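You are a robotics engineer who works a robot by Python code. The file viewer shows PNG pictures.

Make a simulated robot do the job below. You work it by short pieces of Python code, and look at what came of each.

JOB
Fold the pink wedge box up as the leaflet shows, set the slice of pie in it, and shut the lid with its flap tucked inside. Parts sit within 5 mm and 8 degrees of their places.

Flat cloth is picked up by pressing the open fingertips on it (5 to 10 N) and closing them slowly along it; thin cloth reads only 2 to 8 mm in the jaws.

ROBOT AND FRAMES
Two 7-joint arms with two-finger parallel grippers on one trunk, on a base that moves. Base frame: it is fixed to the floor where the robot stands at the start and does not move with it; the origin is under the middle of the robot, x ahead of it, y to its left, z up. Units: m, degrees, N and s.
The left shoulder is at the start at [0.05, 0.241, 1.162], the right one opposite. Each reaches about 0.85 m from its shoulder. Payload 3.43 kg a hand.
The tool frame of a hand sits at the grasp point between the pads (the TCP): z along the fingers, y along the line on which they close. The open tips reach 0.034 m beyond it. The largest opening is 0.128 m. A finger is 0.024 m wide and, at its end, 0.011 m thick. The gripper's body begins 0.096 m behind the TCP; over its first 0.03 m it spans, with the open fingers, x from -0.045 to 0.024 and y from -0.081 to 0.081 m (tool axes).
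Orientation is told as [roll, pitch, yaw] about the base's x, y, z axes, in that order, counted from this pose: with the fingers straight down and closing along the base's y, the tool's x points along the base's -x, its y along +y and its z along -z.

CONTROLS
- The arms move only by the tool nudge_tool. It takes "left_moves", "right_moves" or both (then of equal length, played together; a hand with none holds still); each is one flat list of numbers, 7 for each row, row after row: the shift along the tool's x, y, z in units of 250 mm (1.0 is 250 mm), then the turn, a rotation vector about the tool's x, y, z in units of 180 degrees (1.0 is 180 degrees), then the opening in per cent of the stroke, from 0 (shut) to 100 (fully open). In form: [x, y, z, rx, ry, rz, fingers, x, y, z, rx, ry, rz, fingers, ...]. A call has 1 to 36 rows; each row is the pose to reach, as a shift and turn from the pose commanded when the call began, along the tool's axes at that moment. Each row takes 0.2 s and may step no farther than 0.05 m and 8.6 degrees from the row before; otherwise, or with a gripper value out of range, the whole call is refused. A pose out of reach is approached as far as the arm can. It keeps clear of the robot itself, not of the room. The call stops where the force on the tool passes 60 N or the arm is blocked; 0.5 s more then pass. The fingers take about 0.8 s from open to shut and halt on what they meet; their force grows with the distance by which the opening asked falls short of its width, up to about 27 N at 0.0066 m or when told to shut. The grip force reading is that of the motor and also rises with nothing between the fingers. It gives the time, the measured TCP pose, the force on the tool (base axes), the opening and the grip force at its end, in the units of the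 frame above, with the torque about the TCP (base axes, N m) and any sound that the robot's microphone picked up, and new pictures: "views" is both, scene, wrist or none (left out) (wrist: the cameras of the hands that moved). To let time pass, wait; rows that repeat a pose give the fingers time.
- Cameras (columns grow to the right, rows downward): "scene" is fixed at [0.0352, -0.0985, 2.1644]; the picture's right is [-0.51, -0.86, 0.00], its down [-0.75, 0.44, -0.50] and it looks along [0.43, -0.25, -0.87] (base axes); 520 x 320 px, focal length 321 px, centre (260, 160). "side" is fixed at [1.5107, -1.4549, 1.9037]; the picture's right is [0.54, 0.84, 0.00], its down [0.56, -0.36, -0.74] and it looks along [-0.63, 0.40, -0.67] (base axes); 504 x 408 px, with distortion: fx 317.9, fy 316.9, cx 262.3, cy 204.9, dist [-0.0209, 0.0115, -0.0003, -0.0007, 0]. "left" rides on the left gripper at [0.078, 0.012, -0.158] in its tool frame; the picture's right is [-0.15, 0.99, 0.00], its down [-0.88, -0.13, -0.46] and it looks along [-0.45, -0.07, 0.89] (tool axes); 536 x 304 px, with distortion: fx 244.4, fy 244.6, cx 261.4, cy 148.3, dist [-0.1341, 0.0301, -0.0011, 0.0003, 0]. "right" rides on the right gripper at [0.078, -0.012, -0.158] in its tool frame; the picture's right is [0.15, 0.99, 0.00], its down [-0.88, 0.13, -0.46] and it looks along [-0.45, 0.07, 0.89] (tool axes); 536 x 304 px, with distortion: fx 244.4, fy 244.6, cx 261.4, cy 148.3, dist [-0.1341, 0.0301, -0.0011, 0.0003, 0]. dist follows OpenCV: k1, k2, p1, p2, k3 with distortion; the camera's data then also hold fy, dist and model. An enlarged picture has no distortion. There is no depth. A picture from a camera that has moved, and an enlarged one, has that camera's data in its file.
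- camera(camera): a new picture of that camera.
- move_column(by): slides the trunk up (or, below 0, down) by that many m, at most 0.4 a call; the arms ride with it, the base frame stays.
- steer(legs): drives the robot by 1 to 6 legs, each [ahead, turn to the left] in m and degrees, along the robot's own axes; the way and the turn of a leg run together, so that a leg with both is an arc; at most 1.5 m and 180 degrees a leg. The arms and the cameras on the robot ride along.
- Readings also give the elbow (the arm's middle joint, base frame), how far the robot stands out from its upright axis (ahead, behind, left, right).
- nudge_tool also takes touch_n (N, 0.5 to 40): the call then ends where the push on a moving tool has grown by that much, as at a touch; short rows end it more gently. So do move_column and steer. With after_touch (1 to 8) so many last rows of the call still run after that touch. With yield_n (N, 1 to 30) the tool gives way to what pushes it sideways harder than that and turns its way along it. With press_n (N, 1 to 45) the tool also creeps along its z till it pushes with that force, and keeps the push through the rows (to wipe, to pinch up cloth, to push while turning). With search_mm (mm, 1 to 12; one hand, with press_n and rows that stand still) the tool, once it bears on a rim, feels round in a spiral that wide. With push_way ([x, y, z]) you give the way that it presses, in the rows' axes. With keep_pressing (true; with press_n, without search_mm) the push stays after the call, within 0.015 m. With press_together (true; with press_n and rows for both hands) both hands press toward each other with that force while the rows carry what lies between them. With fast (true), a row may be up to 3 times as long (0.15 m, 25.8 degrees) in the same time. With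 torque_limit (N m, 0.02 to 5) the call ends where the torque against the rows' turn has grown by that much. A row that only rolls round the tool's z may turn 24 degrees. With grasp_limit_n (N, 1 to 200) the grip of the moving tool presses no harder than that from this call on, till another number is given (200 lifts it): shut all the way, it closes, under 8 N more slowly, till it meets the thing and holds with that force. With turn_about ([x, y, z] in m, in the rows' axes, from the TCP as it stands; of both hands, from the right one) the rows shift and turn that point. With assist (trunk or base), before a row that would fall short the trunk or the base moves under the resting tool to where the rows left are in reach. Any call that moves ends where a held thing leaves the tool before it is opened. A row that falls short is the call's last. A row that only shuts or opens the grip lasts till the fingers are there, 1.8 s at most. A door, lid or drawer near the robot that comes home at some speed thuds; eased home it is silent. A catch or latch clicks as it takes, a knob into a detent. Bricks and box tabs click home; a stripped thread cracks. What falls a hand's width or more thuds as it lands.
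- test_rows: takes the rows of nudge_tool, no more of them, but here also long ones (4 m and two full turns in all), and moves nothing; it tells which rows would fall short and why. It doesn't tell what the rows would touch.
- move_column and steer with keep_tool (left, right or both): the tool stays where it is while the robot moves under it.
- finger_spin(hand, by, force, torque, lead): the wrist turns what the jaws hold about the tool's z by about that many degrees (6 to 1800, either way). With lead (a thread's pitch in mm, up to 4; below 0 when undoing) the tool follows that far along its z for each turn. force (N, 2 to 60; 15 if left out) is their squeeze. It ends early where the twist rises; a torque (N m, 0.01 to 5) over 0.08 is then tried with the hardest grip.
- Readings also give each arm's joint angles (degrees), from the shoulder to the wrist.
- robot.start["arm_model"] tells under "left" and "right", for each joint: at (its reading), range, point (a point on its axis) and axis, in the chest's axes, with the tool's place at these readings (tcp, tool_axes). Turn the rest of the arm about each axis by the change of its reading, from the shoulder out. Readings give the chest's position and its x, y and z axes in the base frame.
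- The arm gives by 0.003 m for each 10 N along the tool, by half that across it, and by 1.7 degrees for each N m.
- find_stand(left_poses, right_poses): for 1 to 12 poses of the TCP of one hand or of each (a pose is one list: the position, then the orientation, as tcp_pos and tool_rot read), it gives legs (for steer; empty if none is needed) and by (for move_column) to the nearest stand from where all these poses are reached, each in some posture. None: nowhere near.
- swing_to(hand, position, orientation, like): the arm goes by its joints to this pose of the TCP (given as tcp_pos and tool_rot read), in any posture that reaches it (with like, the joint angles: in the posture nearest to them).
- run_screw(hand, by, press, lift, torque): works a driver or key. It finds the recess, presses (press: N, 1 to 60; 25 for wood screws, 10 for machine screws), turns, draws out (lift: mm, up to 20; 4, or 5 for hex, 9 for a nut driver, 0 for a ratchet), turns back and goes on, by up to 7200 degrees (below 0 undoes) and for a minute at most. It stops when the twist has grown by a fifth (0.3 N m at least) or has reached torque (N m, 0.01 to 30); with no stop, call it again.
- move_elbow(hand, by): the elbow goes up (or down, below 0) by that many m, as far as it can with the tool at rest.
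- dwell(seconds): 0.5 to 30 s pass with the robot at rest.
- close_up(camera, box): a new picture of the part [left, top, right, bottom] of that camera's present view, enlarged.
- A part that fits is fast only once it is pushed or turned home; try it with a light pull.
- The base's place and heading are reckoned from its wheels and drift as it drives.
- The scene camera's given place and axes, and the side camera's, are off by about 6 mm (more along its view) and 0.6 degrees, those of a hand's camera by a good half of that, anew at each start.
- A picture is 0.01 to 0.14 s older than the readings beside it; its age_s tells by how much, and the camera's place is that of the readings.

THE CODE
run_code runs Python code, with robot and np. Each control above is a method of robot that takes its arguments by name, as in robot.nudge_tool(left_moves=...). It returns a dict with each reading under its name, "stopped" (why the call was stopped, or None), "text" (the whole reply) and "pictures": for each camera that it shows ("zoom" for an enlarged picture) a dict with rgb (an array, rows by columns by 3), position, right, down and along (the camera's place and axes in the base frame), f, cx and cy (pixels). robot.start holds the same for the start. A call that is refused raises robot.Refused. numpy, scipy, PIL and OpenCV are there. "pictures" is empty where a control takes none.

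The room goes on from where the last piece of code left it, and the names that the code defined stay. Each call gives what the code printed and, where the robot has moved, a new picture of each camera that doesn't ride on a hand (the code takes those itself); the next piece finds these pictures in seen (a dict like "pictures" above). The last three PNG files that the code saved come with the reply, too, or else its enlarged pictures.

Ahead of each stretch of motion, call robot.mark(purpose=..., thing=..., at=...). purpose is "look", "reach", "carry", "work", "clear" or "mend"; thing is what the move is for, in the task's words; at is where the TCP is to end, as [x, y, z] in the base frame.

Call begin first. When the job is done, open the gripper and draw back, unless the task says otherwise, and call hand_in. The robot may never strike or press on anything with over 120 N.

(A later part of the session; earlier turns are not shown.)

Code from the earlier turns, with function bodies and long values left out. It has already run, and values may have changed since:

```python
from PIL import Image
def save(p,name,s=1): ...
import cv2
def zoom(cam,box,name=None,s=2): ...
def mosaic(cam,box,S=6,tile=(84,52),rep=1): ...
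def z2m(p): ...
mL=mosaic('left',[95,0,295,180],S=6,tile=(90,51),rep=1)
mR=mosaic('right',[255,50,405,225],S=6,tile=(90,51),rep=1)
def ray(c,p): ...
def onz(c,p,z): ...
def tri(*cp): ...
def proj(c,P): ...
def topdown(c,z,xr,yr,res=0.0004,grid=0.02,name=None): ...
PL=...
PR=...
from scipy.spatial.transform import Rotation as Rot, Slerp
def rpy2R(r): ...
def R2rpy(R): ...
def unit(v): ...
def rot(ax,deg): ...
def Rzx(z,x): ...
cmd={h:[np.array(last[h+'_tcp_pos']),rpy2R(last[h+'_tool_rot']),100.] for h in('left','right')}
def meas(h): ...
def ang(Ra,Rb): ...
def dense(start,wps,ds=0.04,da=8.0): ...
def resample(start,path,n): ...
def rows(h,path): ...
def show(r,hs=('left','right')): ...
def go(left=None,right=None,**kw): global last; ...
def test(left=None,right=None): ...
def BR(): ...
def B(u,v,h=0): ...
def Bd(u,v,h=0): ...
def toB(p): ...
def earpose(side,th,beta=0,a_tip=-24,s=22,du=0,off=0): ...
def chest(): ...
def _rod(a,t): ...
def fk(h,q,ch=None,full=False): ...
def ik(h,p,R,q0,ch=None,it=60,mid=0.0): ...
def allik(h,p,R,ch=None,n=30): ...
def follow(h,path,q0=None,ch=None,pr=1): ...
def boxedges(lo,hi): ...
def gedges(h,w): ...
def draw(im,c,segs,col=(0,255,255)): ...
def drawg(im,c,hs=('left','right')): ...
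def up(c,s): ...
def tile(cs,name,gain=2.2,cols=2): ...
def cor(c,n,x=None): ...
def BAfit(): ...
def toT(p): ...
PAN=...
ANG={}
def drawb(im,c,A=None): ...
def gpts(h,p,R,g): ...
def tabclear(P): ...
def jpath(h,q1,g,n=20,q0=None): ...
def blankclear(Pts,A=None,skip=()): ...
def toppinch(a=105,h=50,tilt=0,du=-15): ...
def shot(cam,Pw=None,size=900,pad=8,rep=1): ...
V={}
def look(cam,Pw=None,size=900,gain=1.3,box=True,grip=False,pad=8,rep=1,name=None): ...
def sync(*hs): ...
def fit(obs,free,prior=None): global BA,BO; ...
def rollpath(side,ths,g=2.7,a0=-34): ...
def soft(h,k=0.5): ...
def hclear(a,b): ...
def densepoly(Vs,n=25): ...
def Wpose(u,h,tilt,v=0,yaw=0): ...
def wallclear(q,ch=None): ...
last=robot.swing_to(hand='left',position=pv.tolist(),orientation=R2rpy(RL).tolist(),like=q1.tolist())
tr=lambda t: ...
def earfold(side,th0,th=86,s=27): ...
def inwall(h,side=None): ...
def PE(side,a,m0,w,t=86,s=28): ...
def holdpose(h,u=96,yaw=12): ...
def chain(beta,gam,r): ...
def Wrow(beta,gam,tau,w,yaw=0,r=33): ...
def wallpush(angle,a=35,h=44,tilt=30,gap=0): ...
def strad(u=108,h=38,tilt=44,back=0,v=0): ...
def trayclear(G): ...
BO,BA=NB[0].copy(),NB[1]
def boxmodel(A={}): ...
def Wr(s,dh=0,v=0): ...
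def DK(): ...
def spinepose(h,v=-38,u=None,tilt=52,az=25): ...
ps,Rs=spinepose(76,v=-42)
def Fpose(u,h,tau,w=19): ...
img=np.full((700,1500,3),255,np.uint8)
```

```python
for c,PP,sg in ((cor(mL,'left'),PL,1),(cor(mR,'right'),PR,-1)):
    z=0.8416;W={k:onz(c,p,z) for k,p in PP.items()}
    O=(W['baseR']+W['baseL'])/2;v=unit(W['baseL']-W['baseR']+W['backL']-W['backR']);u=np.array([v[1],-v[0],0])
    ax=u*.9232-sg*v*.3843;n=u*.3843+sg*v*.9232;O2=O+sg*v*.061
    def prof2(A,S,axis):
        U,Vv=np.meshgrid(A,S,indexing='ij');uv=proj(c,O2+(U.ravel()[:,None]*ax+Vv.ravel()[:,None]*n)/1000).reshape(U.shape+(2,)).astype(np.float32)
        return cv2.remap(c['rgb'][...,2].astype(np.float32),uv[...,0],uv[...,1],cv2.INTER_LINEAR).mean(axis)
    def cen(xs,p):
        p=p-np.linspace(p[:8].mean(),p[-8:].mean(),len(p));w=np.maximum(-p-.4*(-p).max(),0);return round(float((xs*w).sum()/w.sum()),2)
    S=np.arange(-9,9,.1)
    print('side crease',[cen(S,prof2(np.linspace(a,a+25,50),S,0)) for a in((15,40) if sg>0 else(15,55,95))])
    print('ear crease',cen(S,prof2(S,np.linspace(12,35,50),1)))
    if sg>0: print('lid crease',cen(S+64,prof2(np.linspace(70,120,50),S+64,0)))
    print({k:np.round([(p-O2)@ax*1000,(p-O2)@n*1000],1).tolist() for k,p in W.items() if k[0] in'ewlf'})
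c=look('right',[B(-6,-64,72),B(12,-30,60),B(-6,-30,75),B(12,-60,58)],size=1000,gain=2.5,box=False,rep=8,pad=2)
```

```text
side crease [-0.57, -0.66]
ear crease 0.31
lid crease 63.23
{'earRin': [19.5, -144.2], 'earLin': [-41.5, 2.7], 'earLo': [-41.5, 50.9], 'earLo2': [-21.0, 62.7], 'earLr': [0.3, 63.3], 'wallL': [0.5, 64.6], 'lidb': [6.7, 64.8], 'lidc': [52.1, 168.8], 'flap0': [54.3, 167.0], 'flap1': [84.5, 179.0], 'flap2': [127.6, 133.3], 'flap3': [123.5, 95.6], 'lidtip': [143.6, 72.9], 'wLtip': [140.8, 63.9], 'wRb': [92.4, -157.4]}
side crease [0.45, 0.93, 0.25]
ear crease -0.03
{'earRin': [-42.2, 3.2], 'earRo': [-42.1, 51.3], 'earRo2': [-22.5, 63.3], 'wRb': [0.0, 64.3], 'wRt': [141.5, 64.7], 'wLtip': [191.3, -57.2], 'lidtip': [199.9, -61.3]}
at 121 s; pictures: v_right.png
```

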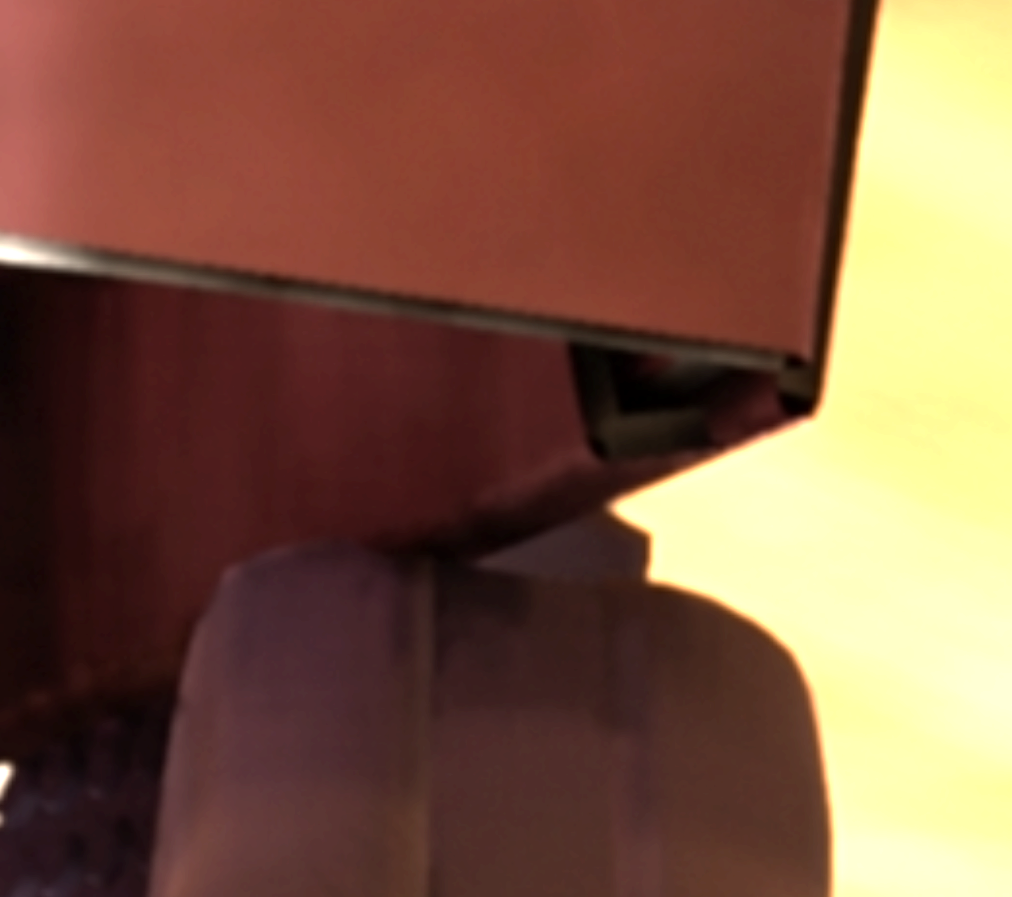

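```python
PAN['base']=(None,None,None,[(-2.1,-61.9),(130,-6.5),(130,6.5),(-2.1,61.9)])
PAN['back']=('base',(-2.1,-61),(-2.1,61),[(-2.1,-62.3),(-67.1,-62.3),(-67.1,62.3),(-2.1,62.3)])
PAN['sp']=('back',(-66.4,-58),(-66.4,58),[(-66.4,-57.7),(-71.05,-57.7),(-71.05,57.7),(-66.4,57.7)])
PAN['inn']=('sp',(-71.05,-58),(-71.05,58),[(-71.05,-57.7),(-134.1,-31.1),(-134.1,-17),(-136.1,-15),(-136.1,15),(-134.1,17),(-134.1,31.1),(-71.05,57.7)])
for sp in(70,80,90,100):
    M=boxmodel({**ANG,'sp':sp,'inn':173-sp});a,b=proj(c,M['sp'][:2]);print(sp,(b-a).round())
im=c['rgb'][300:520,520:860].astype(np.float32);im=255*(im/255)**0.45
im=cv2.resize(np.clip((im-im.min())/(np.percentile(im,80)-im.min())*255,0,255).astype(np.uint8),None,fx=3,fy=3,interpolation=cv2.INTER_CUBIC);Image.fromarray(im).save('a.png')
look('left',[B(-6,74,67),B(16,45,67),B(-6,45,67),B(16,74,67)],size=700,gain=2.5,box=False,rep=4,name='b.png',pad=2)
look('scene',size=700)
```

```text
70 [-116.   11.]
80 [-119.  -13.]
90 [-118.  -37.]
100 [-113.  -60.]
at 121 s; pictures: a.png, b.png, v_scene.png
```

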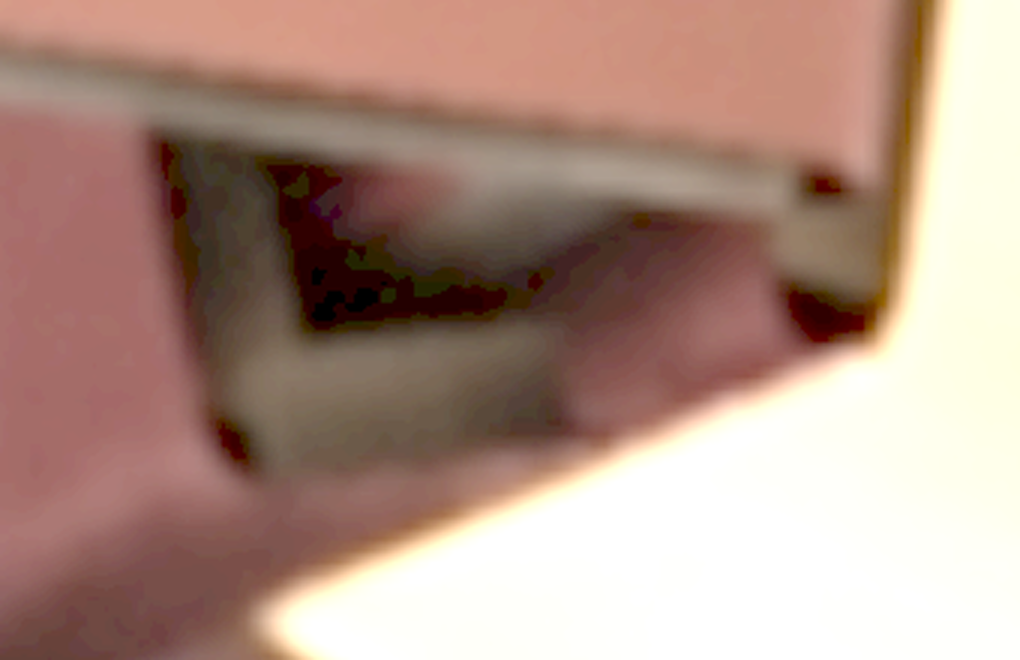

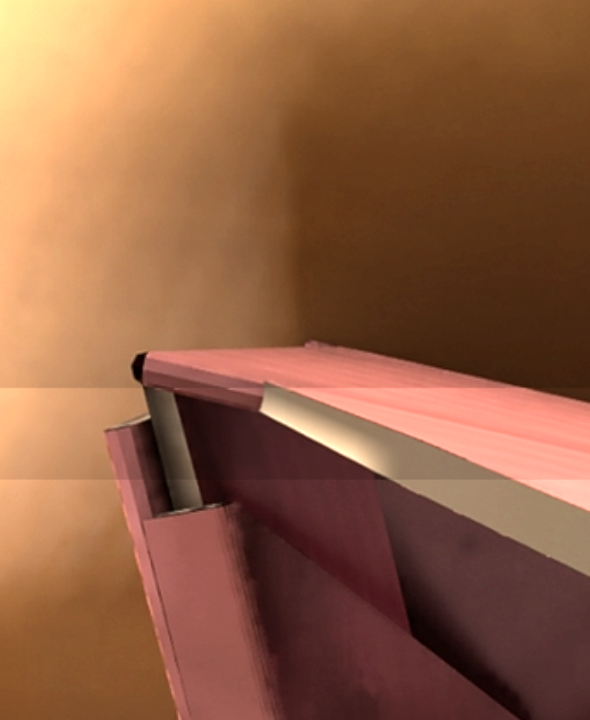

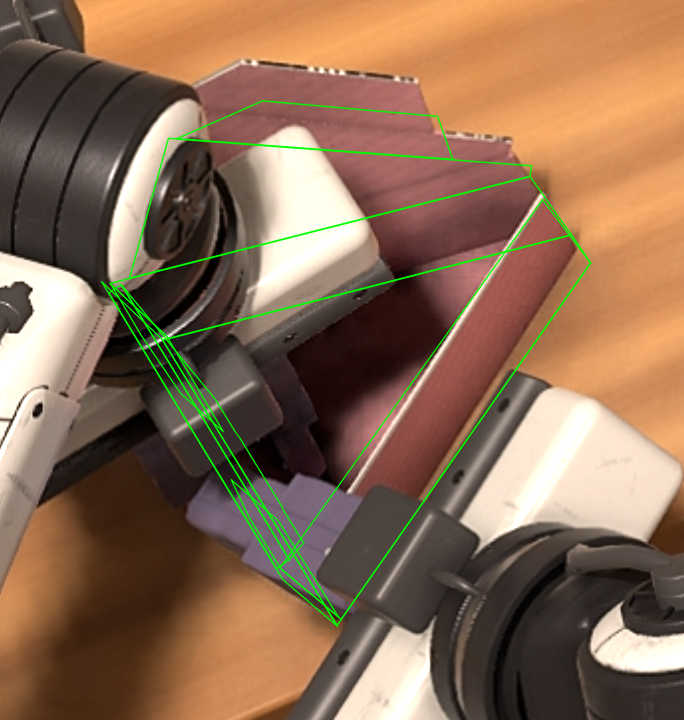

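```python
ANG.update(wL=85,wR=87,sp=70,inn=103)
fit([('scene','wR',2,(540,195)),('scene','base',1,(575,243)),('scene','lid',2,(512,139)),('scene','flap',1,(241,60)),('scene','flap',2,(416,80))],['x','wR','wL'])
soft('left',0.7);print(DK())
p0,Q0=meas('right');cmd['right'][0]=p0-[0,0,.008];cmd['right'][1]=Rs
pS_,RS_=strad(u=100)
pr=dense(cmd['right'],[(p0+Bd(.005,-.01,.02),Rs,0),(B(125,-75,125),Slerp([0,1],Rot.from_matrix([RS_,Rs]))(.45).as_matrix(),20),(B(180,-4,108),RS_,55),(B(145,0,78),RS_,55)])
pl=Wpose(DK()[0][0]-7.5,13,0,DK()[0][1])+(8,)
print(min(blankclear(gpts('right',*w)) for w in pr[1:]),min(trayclear(gpts('right',*w)) for w in pr))
robot.mark(purpose='mend',thing="wedge box's side walls (hold them upright)",at=pS_.tolist())
go(right=[tuple(cmd['right'])]*2+pr,left=[pl]*(len(pr)+2));print(DK())
look('scene',size=700);look('right',size=800,gain=1.6)
```

```text
BO [0.5771 0.098  0.8408] BA -83.80 T [[ 65.2 116.1  -1.2]] {'wR': 86.9, 'eR': 112.0, 'wL': 88.8, 'lid': -0.7, 'eL': 112.0, 'back': 90.0, 'sp': 70.0, 'inn': 103.0, 'pitch': 0.0, 'roll': 0.0, 'lift': 0.0} res [ 1.9 -3.3  1.4 -0.9  2.4 -0.9  2.5 -0.3  2.6  0.1]
(array([  9.4, -15.2,   7. ]), array([ -9.8, -15.1,   9. ]))
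(16.5, 'wR') 28
t 125.1 stopped: None
  left [0.5626, 0.0937, 0.8888] [0.1, 0.0, -174.0] F [-0.8, -0.4, -0.3] M [0.02, 0.02, 0.02] w 0.0104 0.8 q [72.8, 13.5, -66.3, 65.7, 66.5, -100.0, -127.4]
  right [0.593, -0.0465, 0.9167] [-0.2, -44.1, 96.4] F [0.2, -0.9, 0.2] M [0.0, 0.02, -0.02] w 0.0698 0.1 q [71.2, 19.5, -63.0, 51.5, 104.9, -79.0, -72.2]
  > left joints allow a turn about the tool's z of: [40.0, -310.0]
  > right joints allow a turn about the tool's z of: [250.0, -100.0]
  err left [ 0.3914 -0.7558  1.    ] 0.22
  err right [ 0.2256 -0.3344 -2.1   ] 0.19
(array([  8. , -14.9,  14. ]), array([ -2.4, -14.9,  14. ]))
at 125 s; pictures: scene, side, v_scene.png, v_right.png
```

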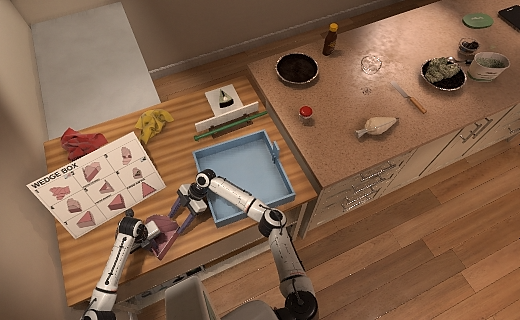

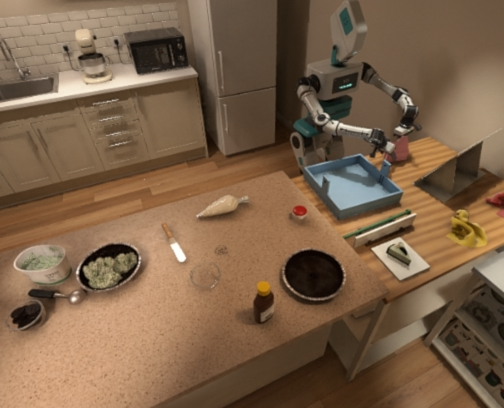

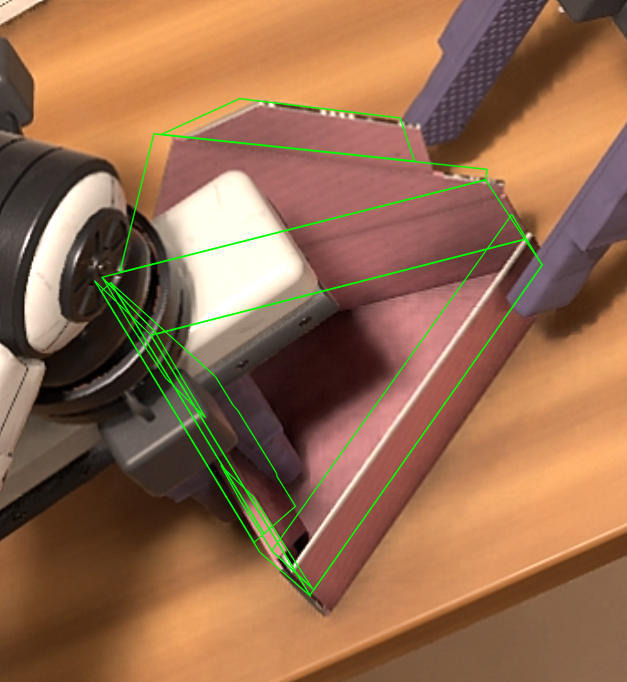

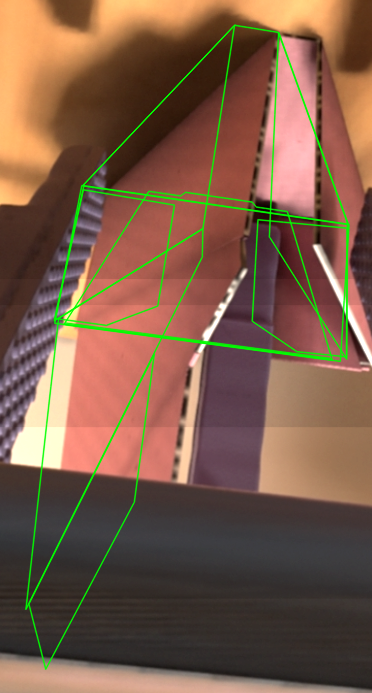

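```python
fit([('scene','wR',2,(531,234)),('scene','wR',3,(293,571)),('scene','back',0,(324,614)),('scene','lid',2,(505,182)),('scene','flap',1,(262,101)),('right','base',1,(320,39)),('right','base',2,(278,34)),('right','wR',2,(317,244)),('right','wL',2,(245,237))],['x','y','yaw','wR','wL']);print(DK())
soft('right',0.7)
go(right=dense(cmd['right'],[strad(u=100,back=12)+(52,),strad(u=100)+(42,),strad(u=100)+(35,)]),grasp_limit_n=9);show(last,['left'])
look('scene',size=700);look('right',size=800,gain=1.6)
TABV=[B(0,-25,-5),B(15,25,15),B(15,-25,-5),B(0,25,15)]
def tabview(name='tab.png'):
    keep=V.get('right');c=look('right',TABV,box=False,size=900,rep=6,gain=3,pad=4,name=name);V['right']=keep;return c
tabview()
```

```text
BO [0.5671 0.0951 0.8408] BA -84.61 T [[ 55.7 112.   -1.2]] {'wR': 86.6, 'eR': 112.0, 'wL': 86.7, 'lid': -0.7, 'eL': 112.0, 'back': 90.0, 'sp': 70.0, 'inn': 103.0, 'pitch': 0.0, 'roll': 0.0, 'lift': 0.0} res [ 0.6  1.  -1.6  0.6  0.6  0.9  0.7  0.8 -0.8  0.3 -0.1 -1.1 -0.6 -1.9 -0.1 -0.9 -1.  -2. ]
(array([ 6.3, -4.6, 14. ]), array([-4.1, -4.7, 14. ]))
t 127.4 stopped: None
  right [0.5776, -0.0261, 0.9023] [0.0, -43.9, 95.5] F [-0.1, -0.2, 0.0] M [0.0, 0.0, -0.03] w 0.0445 1.5 q [68.5, 20.2, -63.6, 57.6, 103.0, -75.1, -67.7]
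  > right joints allow a turn about the tool's z of: [260.0, -100.0]
  err right [-1.1322  1.8425 -0.9576] 0.15
t 127.4 stopped: None
  left [0.5627, 0.0942, 0.8884] [0.1, 0.0, -173.9] F [-0.6, 0.3, 0.4] M [-0.03, -0.01, 0.02] w 0.0104 0.4 q [72.8, 13.6, -66.2, 65.6, 66.5, -99.9, -127.4]
  > right joints allow a turn about the tool's z of: [260.0, -100.0]
at 127 s; pictures: scene, side, v_scene.png, v_right.png, tab.png
```

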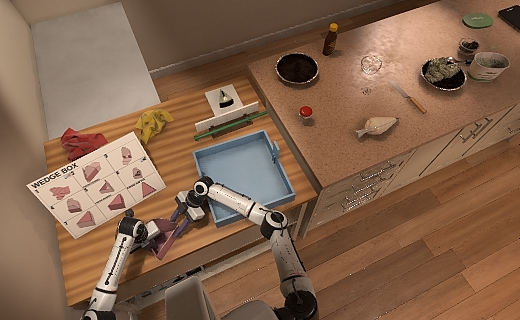

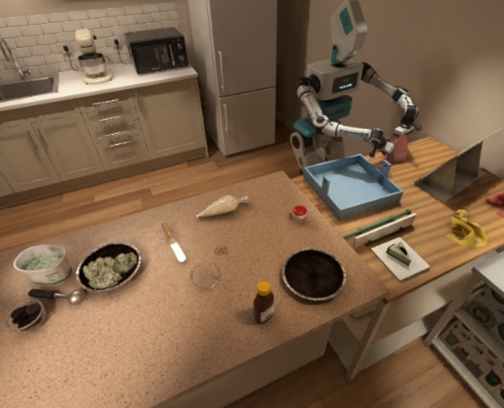

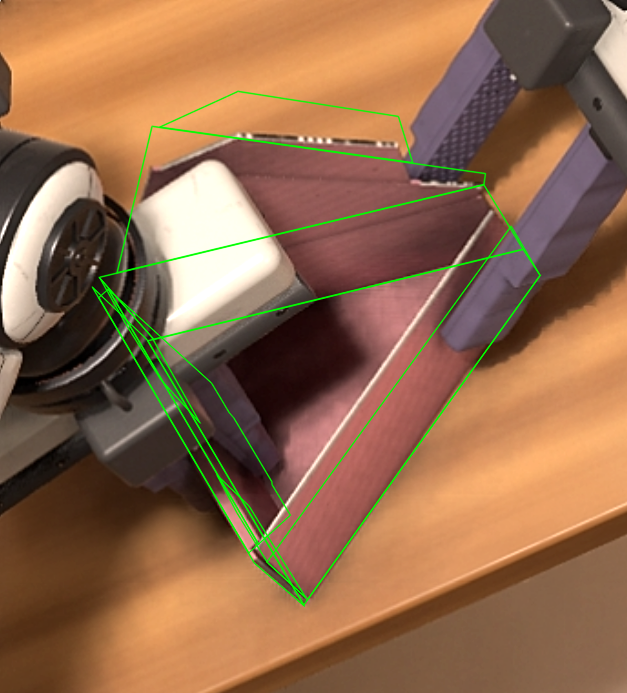

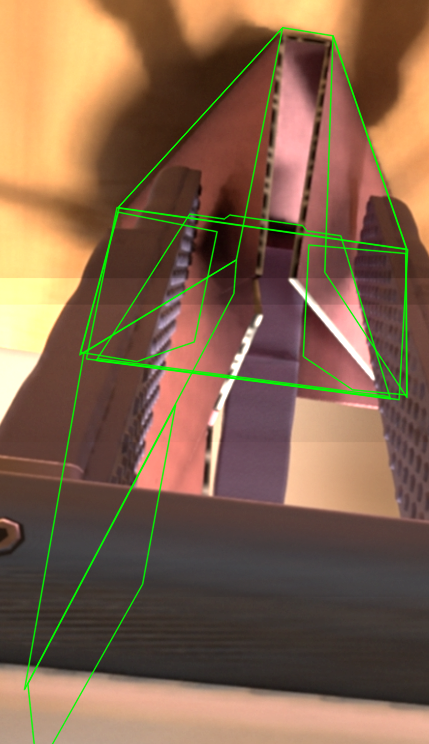

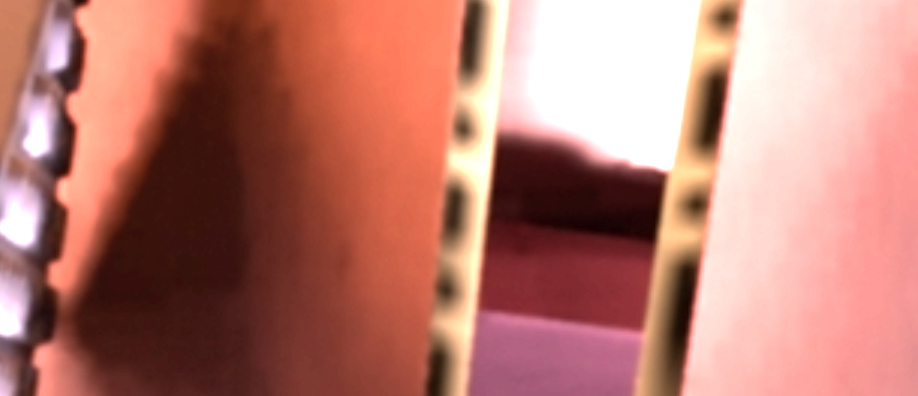

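```python
soft('left',0.7);pl,Rl,_=cmd['left'];pl=pl+Bd(-.002,0)
robot.mark(purpose='work',thing="wedge box's inner panel (push the tab home)",at=(pl-[0,0,.004]).tolist())
go(left=[(pl,Rl,4),(pl,Rl,0)],grasp_limit_n=14);tabview('a.png');print(DK())
r=go(left=[(pl-[0,0,d/1000],Rl,0) for d in(2,4,6,8,10,11)],touch_n=32);print(DK())
if r['stopped']: sync('left')
tabview('b.png')
cz1=look('left',[B(-4,66,67),B(12,45,67),B(-4,45,67),B(12,66,67)],size=500,gain=2,box=False,rep=3,name='z1.png',pad=2)
```

```text
t 128.7 stopped: None
  left [0.5617, 0.0949, 0.8886] [0.3, 0.0, -173.6] F [-0.6, 0.8, -0.2] M [0.0, -0.03, 0.02] w 0.0055 13.6 q [72.7, 14.0, -66.1, 66.1, 66.6, -99.9, -127.3]
  > left joints allow a turn about the tool's z of: [40.0, -310.0]
  err left [-0.6646 -1.3679  0.38  ] 0.35
(array([ 2.6, -5.4, 13.8]), array([-2.9, -5.5, 13.8]))
t 130.4 stopped: None
  left [0.5624, 0.0949, 0.8863] [0.6, 0.2, -173.6] F [-2.3, 2.6, 16.7] M [-0.04, 0.02, 0.0] w 0.006 14.4 q [72.3, 14.1, -66.1, 66.0, 66.2, -99.3, -127.5]
  > left joints allow a turn about the tool's z of: [40.0, -310.0]
  err left [ 0.0354 -1.3679  9.08  ] 0.63
(array([ 3.1, -4.5, 11.5]), array([-2.9, -4.6, 11.5]))
at 130 s; pictures: scene, side, a.png, b.png, z1.png
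```

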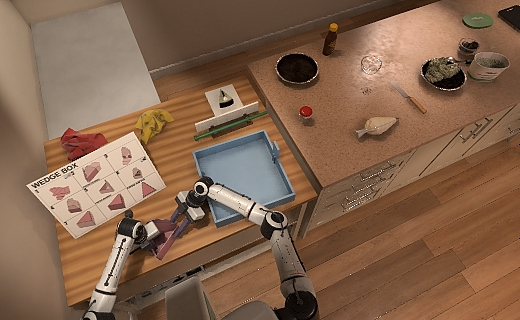

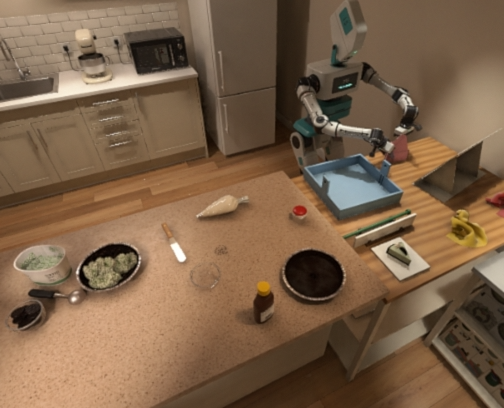

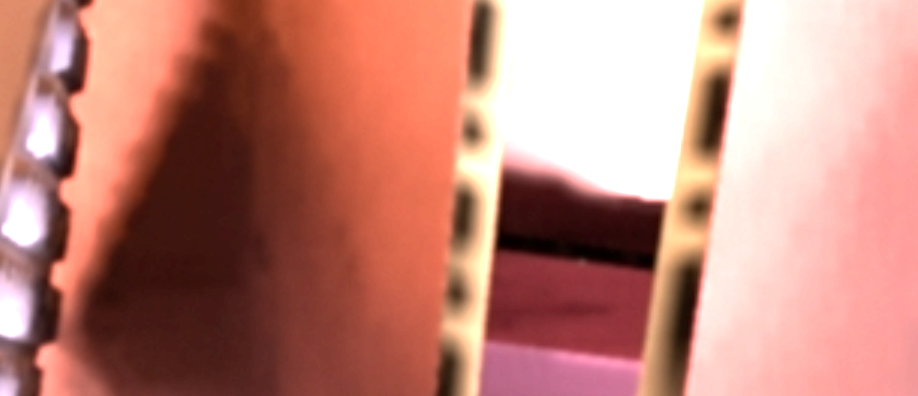

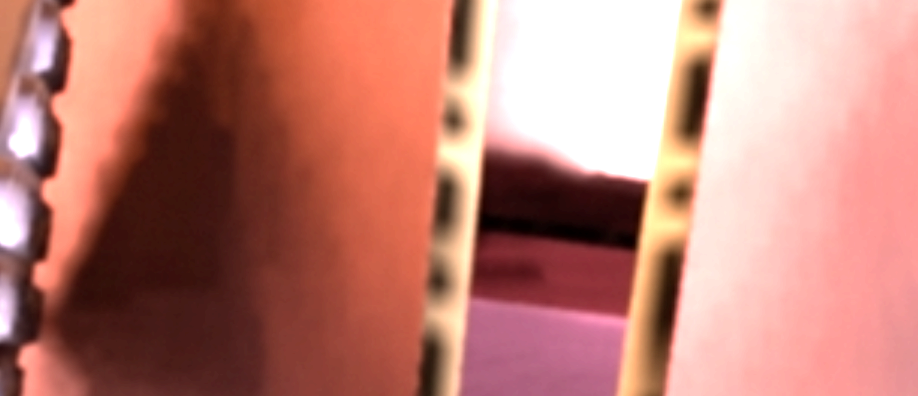

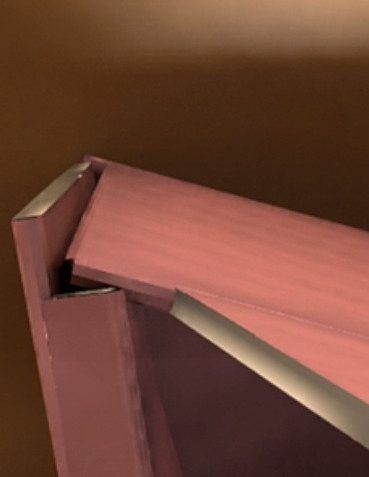

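```python
pl,Rl,_=cmd['left'];tipc=pl+Rl[:,2]*.034
def tilted(deg,du,dz):
    Q=rot(Bd(0,1),deg)@Rl;return (tipc+Bd(du/1000,0,dz/1000)-Q[:,2]*.034,Q,0)
pr=(cmd['right'][0],cmd['right'][1],49.5/1.28)
go(left=[tilted(0,0,0),tilted(2,-.8,0),tilted(4,-1.6,0),tilted(6,-2.4,-.5),tilted(6,-2.4,-2),tilted(6,-2.4,-2)],right=[pr]*6,grasp_limit_n=14);print(DK())
tabview('b.png')
cz1=look('left',[B(-4,66,67),B(12,45,67),B(-4,45,67),B(12,66,67)],size=500,gain=2,box=False,rep=3,name='z1.png',pad=2)
look('left',[B(-4,66,67),B(30,-45,0),B(-4,-45,67),B(30,50,0)],size=1000,gain=3,box=False,rep=2,pad=2)
```

```text
t 133.7 stopped: None
  left [0.5626, 0.0939, 0.8836] [-4.4, 0.5, -173.8] F [-1.9, 3.5, 14.8] M [-0.77, -0.18, -0.02] w 0.0098 15.0 q [73.7, 10.9, -68.6, 62.7, 64.2, -101.4, -127.2]
  right [0.5777, -0.0258, 0.9019] [0.0, -44.0, 95.6] F [0.0, -0.6, -0.3] M [-0.01, 0.01, -0.03] w 0.0493 0.0 q [68.4, 19.9, -63.4, 56.6, 103.3, -75.4, -68.6]
  > left joints allow a turn about the tool's z of: [40.0, -310.0]
  > right joints allow a turn about the tool's z of: [260.0, -100.0]
  err left [ 0.1269 -1.2188  8.5619] 1.59
  err right [-1.0322  2.1425 -1.3576] 0.21
(array([ 3.1, -4.3,  8.5]), array([-6.7, -4.4,  9.3]))
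at 134 s; pictures: scene, side, b.png, z1.png, v_left.png
```

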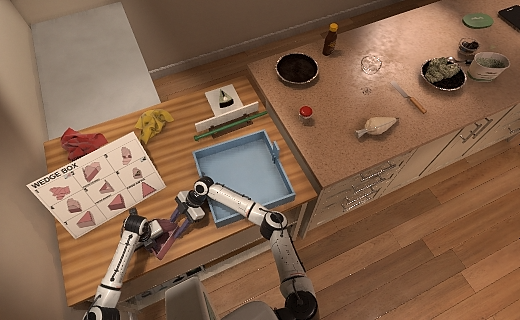

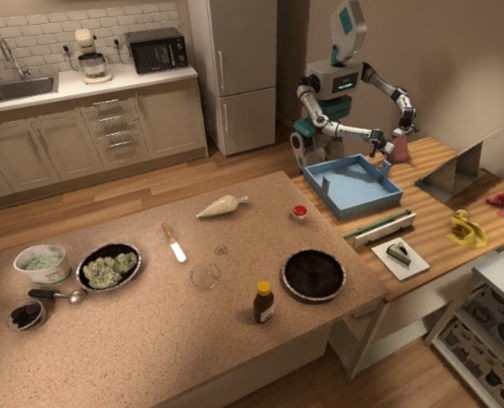

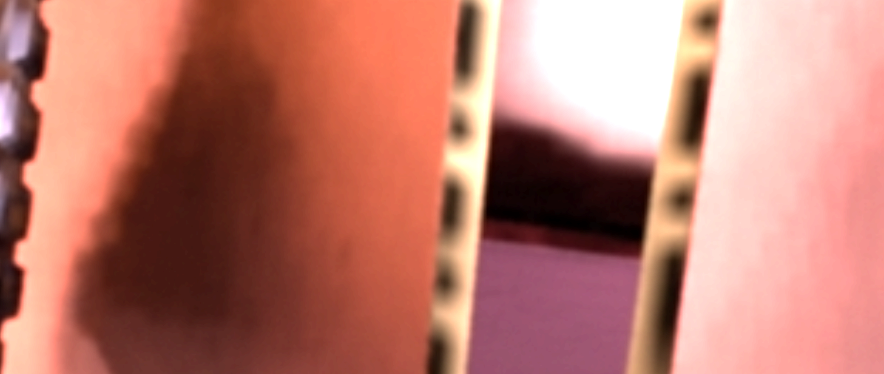

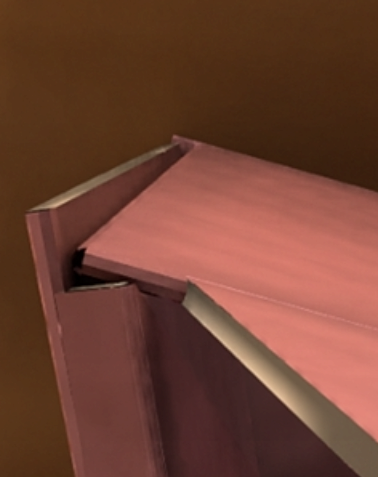

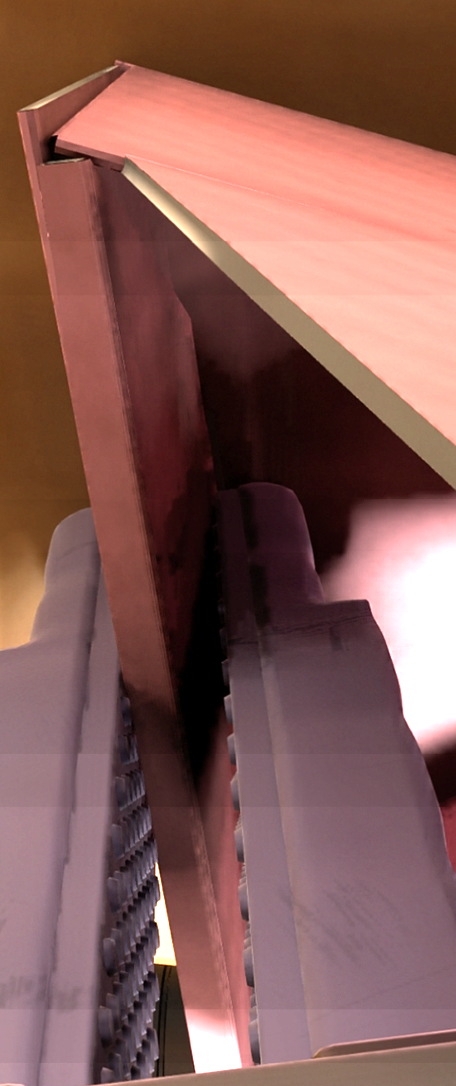

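```python
p1,Q1=meas('left');vv=DK()[0][1]
w=Fpose(7,18,-5,13.5)
go(left=[(cmd['left'][0]+[0,0,.007],cmd['left'][1],0),(cmd['left'][0]+[0,0,.009],cmd['left'][1],10.5),w,w],grasp_limit_n=14);print(DK());show(last,['right'])
tabview('b.png')
cz1=look('left',[B(-4,66,67),B(12,45,67),B(-4,45,67),B(12,66,67)],size=500,gain=2,box=False,rep=3,name='z1.png',pad=2)
ANG.update(wL=90,wR=90);look('right',[B(130,-20,0),B(130,20,80),B(130,20,0),B(0,-70,67)],size=800,gain=1.6,box=False)
```

```text
t 134.8 stopped: None
  left [0.5628, 0.0898, 0.8915] [-4.6, -0.1, -174.7] F [0.3, 0.0, 0.6] M [-0.05, 0.01, 0.01] w 0.0137 0.6 q [74.8, 9.9, -68.3, 61.9, 64.8, -102.6, -128.1]
  > left joints allow a turn about the tool's z of: [40.0, -310.0]
  err left [-0.3397 -1.7002 -1.7589] 0.42
(array([ 9. , -4.9, 16.3]), array([-4.7, -4.8, 17.4]))
t 134.8 stopped: None
  right [0.5799, -0.0259, 0.9026] [0.1, -44.1, 95.6] F [-0.7, 0.8, 0.1] M [0.01, -0.02, 0.0] w 0.0493 0.4 q [68.4, 19.9, -63.4, 56.7, 103.3, -75.4, -68.5]
  > left joints allow a turn about the tool's z of: [40.0, -310.0]
at 135 s; pictures: scene, side, b.png, z1.png, v_right.png
```

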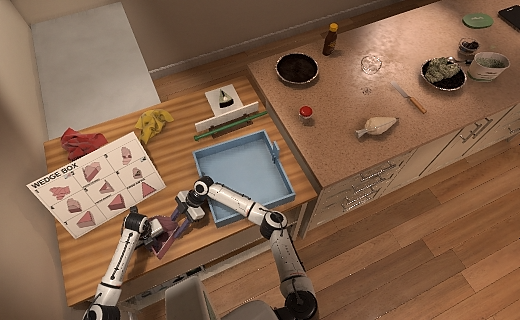

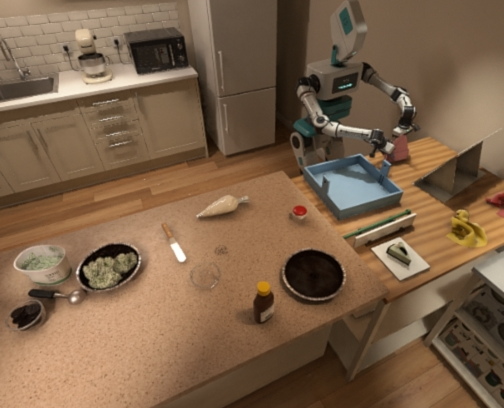

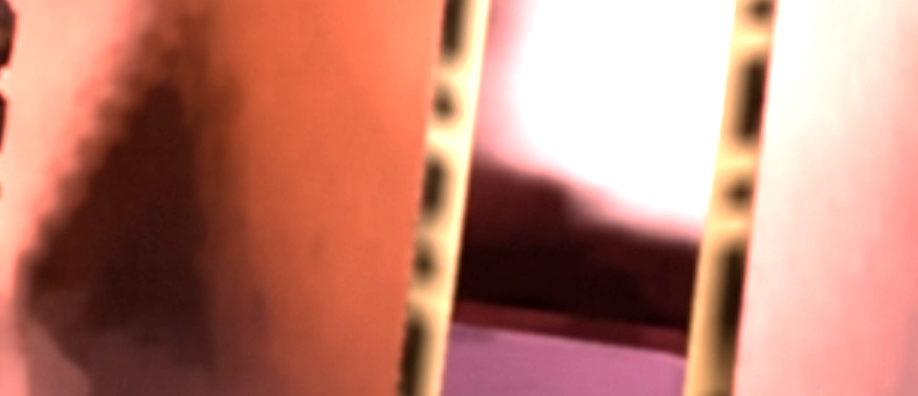

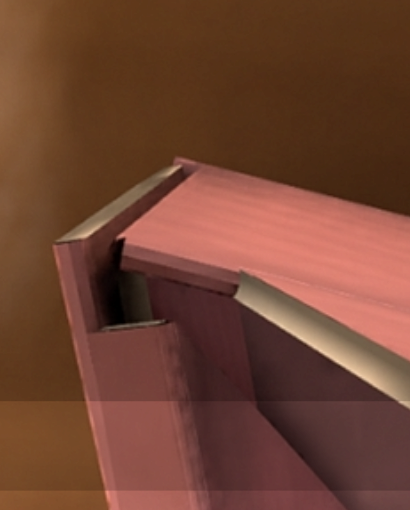

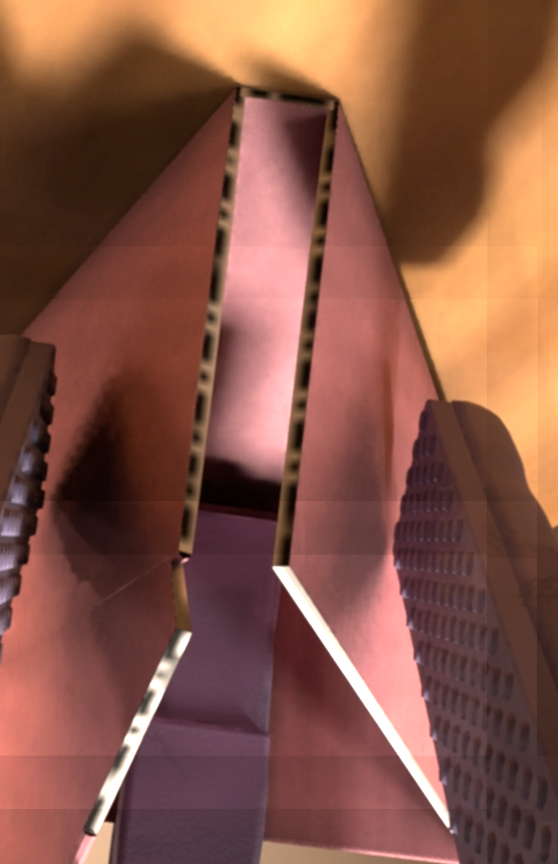

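```python
ANG.update(lift=7,pitch=3)
fit([('right','base',1,(334,101)),('right','base',2,(239,92)),('right','wR',2,(282,567)),('right','wL',2,(184,557))],['x','y','wR','wL'])
look('scene',[B(-10,-70,0),B(25,-35,75),B(-10,-35,75),B(25,-70,0)],size=700,box=False,rep=4)
look('left',[B(-8,-70,72),B(25,-35,72),B(-8,-35,72),B(25,-70,72)],size=600,box=False,rep=4,gain=2)
```

```text
BO [0.5678 0.0996 0.8408] BA -84.61 T [[ 55.8 116.5  -1.2]] {'wR': 91.1, 'eR': 112.0, 'wL': 90.9, 'lid': -0.7, 'eL': 112.0, 'back': 90.0, 'sp': 70.0, 'inn': 103.0, 'pitch': 3.0, 'roll': 0.0, 'lift': 7.0} res [ 0.1  0.8 -0.3 -0.1  0.  -0.4  0.2 -0.8]
at 135 s; pictures: v_scene.png, v_left.png
```

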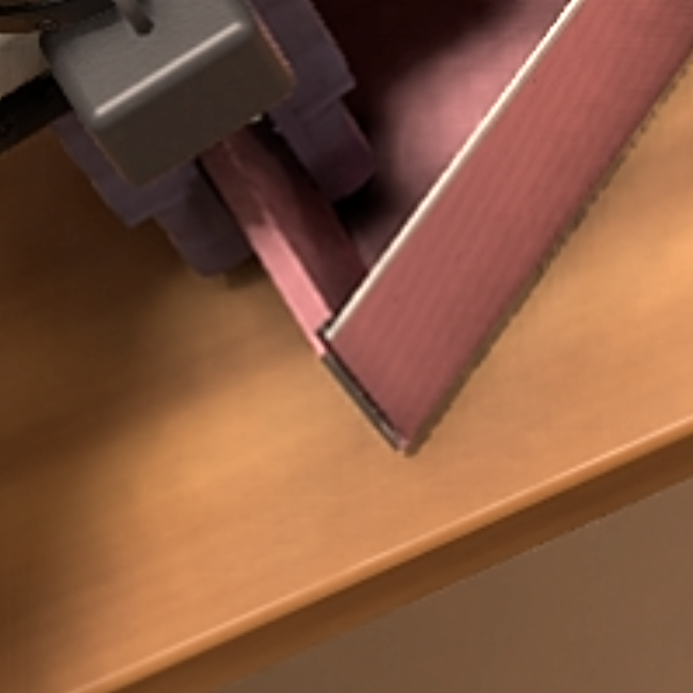

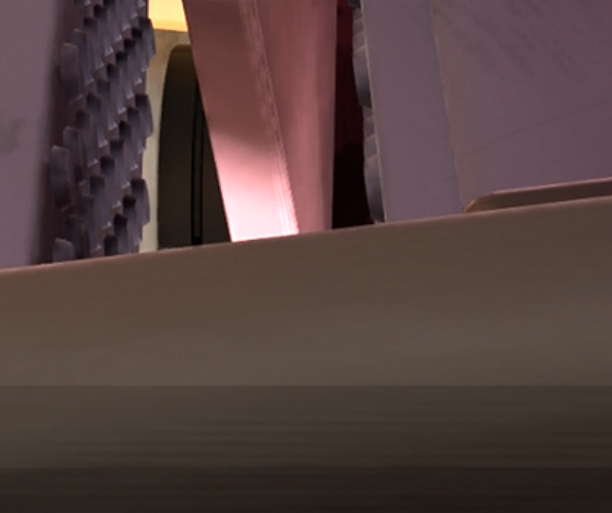

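```python
ANG.update(lift=0,pitch=0)
sync('left');pl,Rl,_=cmd['left'];tipc=pl+Rl[:,2]*.034
a=tilted(.7,-2,-5);b=tilted(1.4,-3.5,-10)
go(left=[a[:2]+(10.5,),b[:2]+(10.5,),b],grasp_limit_n=14);print(DK());tabview('a.png')
go(left=[tilted(1.4,-3.5,d) for d in(-12,-14,-16,-18,-18)]);print(DK());show(last,['right'])
tabview('b.png')
cz1=look('left',[B(-4,66,67),B(12,45,67),B(-4,45,67),B(12,66,67)],size=500,gain=2,box=False,rep=3,name='z1.png',pad=6)
```

```text
t 136.5 stopped: None
  left [0.5635, 0.0909, 0.886] [-4.7, 0.4, -174.4] F [0.9, 3.2, 7.5] M [-1.06, -0.18, 0.08] w 0.0068 18.4 q [74.2, 10.3, -68.5, 62.1, 64.2, -102.0, -127.8]
  > left joints allow a turn about the tool's z of: [40.0, -310.0]
  err left [ 0.9512 -1.561   4.5767] 1.42
(array([ 8.9, -4.9, 11. ]), array([ 2.1, -4.9, 11.6]))
t 137.9 stopped: None
  left [0.5636, 0.0923, 0.8803] [-4.8, 0.1, -174.6] F [2.2, 3.6, 13.5] M [-0.8, 0.08, 0.1] w 0.0094 14.0 q [73.7, 10.3, -68.6, 61.8, 64.0, -101.5, -128.2]
  > left joints allow a turn about the tool's z of: [40.0, -310.0]
  err left [ 1.0512 -0.161   6.8767] 1.22
(array([ 8.7, -4.8,  5.2]), array([-0.7, -4.8,  6. ]))
t 137.9 stopped: None
  right [0.5788, -0.0267, 0.9014] [0.0, -44.0, 95.5] F [0.4, -0.2, -1.4] M [-0.04, 0.01, -0.03] w 0.0497 1.4 q [68.4, 19.8, -63.5, 56.7, 103.2, -75.3, -68.4]
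  > left joints allow a turn about the tool's z of: [40.0, -310.0]
at 138 s; pictures: scene, side, a.png, b.png, z1.png
```

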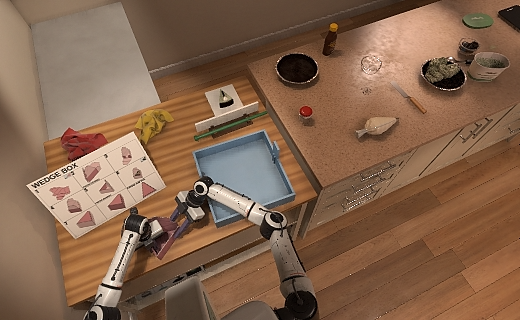

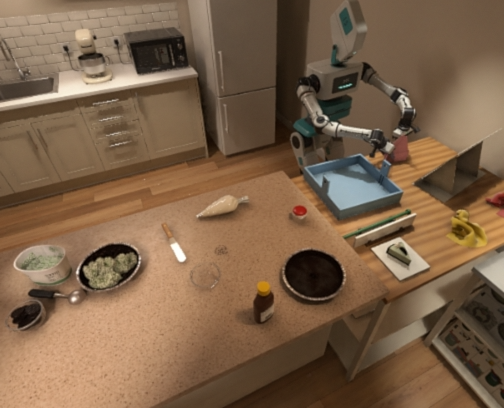

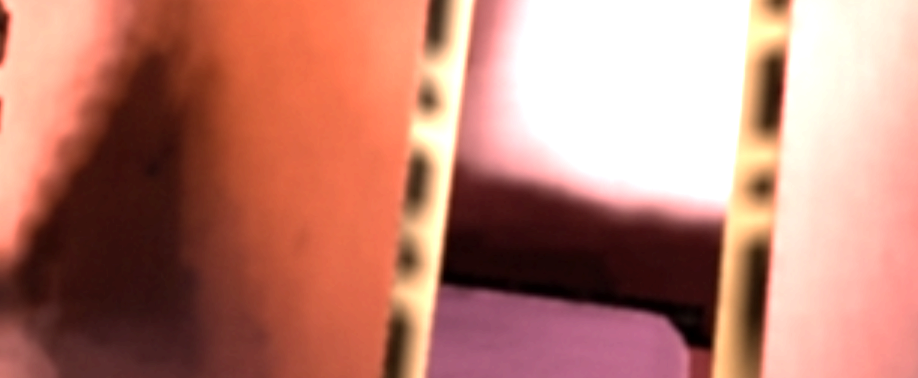

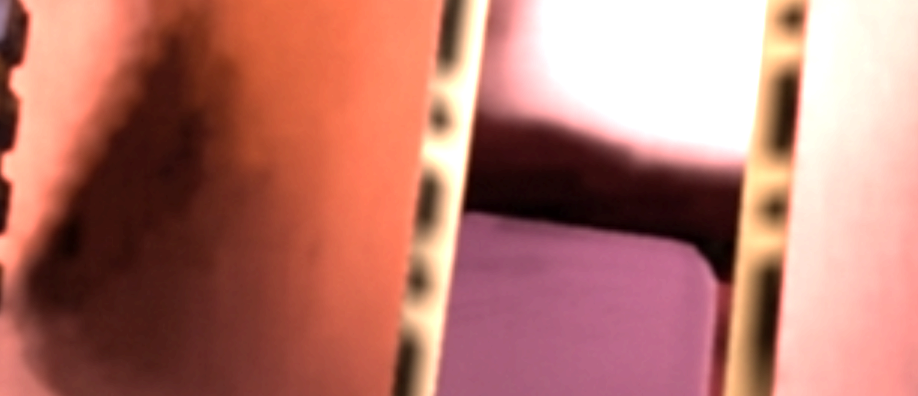

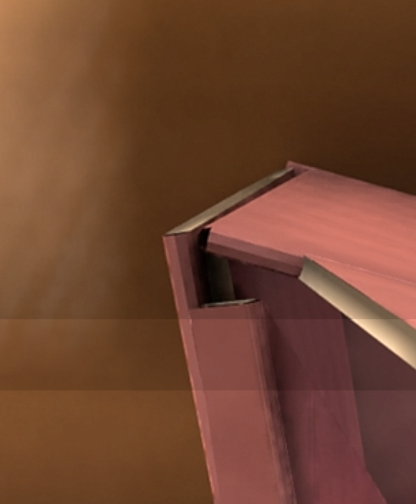

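```python
c=tabview('a.png');im=c['rgb'][150:,600:860].astype(np.float32);im=np.clip(im/np.percentile(im,45),0,1)**.6*255
Image.fromarray(cv2.resize(im.astype(np.uint8),None,fx=2.5,fy=2.5,interpolation=cv2.INTER_CUBIC)).save('a.png')
Dd=DK()[0];BO=BO+Bd((Dd[0]-2.5)/1000,0);print(DK())
def spinepose2(h,v=-41,u=3.5,tilt=50,az=22,roll=22):
    t=np.radians(tilt);a=np.radians(az);z=Bd(-np.sin(t)*np.sin(a),np.sin(t)*np.cos(a),-np.cos(t));R=Rzx(z,[0,0,-1])
    R=rot(z,roll)@R
    return B(u,v,h)-R[:,0]*.0115-z*.034,R
ps,Rs=spinepose2(77);e=Rs[:,1]*np.sign(Rs[:,1]@Bd(1,0));print('edge dir',BR().T@e)
sync('right')
pr=dense(cmd['right'],[(cmd['right'][0]-cmd['right'][1][:,2]*.015,cmd['right'][1],48),(B(178,-10,100),cmd['right'][1],40),(B(130,-75,125),Slerp([0,1],Rot.from_matrix([cmd['right'][1],Rs]))(.45).as_matrix(),5),(ps+Bd(.01,-.015,.012),Rs,0),(ps,Rs,0)])
GL=gpts('left',*meas('left'),7)
print([hclear(gpts('right',*w),GL) for w in pr],min(blankclear(gpts('right',*w)) for w in pr),blankclear(gpts('right',*spinepose2(65),0),skip=('sp','inn','back','eR')))
test(right=pr+[spinepose2(45)+(0,)])
```

```text
(array([ 2.5, -4.8,  5.2]), array([-6.9, -4.8,  6. ]))
edge dir [ 0.9499  0.1241 -0.287 ]
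[71, 79, 88, 75, 64, 55, 49, 46, 34, 27, 24, 21, 16, 16, 7] (10.1, 'wL') (6.6, 'wR')
every row is in reach
at 138 s; pictures: scene, side, a.png
```

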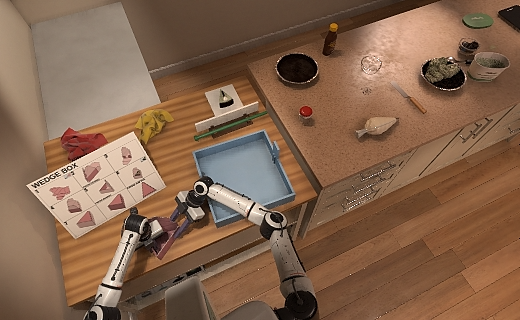

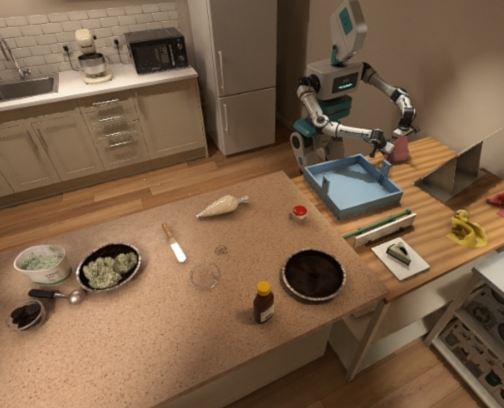

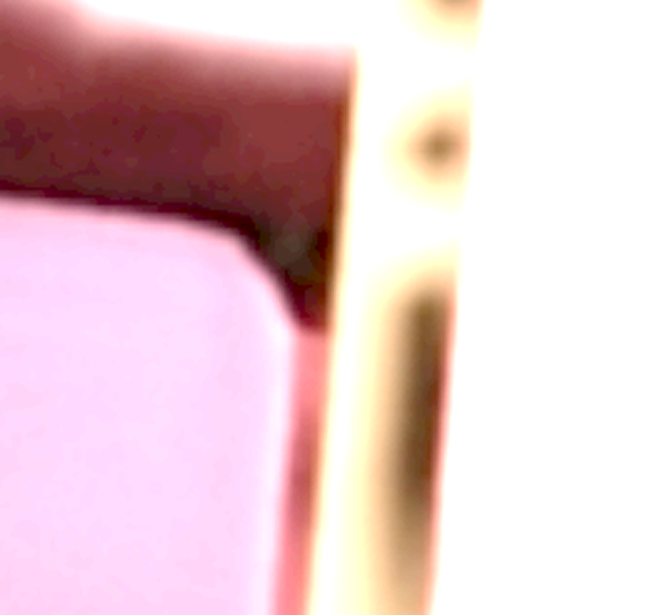

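```python
robot.mark(purpose='work',thing="wedge box's top fold (press the tab home)",at=spinepose2(65)[0].tolist())
go(right=pr,grasp_limit_n=200);show(last,['left'])
def spineview(name):
    keep=V.get('right');c=shot('right',[B(-8,-66,74),B(14,-36,58),B(-8,-36,76),B(14,-62,56)],size=1000,rep=6,pad=2);V['right']=keep
    im=c['rgb'].astype(np.float32);im=np.clip(im/np.percentile(im,80),0,1)**.5*255;Image.fromarray(im.astype(np.uint8)).save(name)
    for sp in(60,70,80,90,100):
        M=boxmodel({**ANG,'sp':sp,'inn':180-sp});a,b=proj(c,M['sp'][:2]);d=b-a;print(sp,a.round(),d.round(),round(np.degrees(np.arctan2(d[1],-d[0])),1))
spineview('a.png')
look('left',[B(-4,66,67),B(12,45,67),B(-4,45,67),B(12,66,67)],size=500,gain=2,box=False,rep=3,name='z1.png',pad=6)
```

```text
t 141.4 stopped: None
  right [0.5133, 0.0708, 0.9492] [24.0, -45.5, -5.0] F [0.8, 0.2, -0.3] M [0.01, -0.01, -0.03] w 0.0 21.3 q [58.4, 13.6, -70.1, 109.5, 21.8, -80.7, 76.5]
  > right joints allow a turn about the tool's z of: [140.0, -270.0]
  err right [ 0.4318 -2.6327  1.3772] 0.37
t 141.4 stopped: None
  left [0.5633, 0.0921, 0.8812] [-4.8, 0.2, -174.7] F [0.7, 2.5, 12.5] M [-0.81, 0.1, 0.05] w 0.0093 14.2 q [73.6, 10.3, -68.7, 61.8, 64.0, -101.4, -128.3]
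  > right joints allow a turn about the tool's z of: [140.0, -270.0]
60 [661. 330.] [-101.   68.] 34.1
70 [661. 330.] [-114.   49.] 23.1
80 [661. 330.] [-124.   28.] 12.7
90 [661. 330.] [-131.    6.] 2.8
100 [661. 330.] [-133.  -15.] -6.6
at 141 s; pictures: scene, side, a.png, z1.png
```

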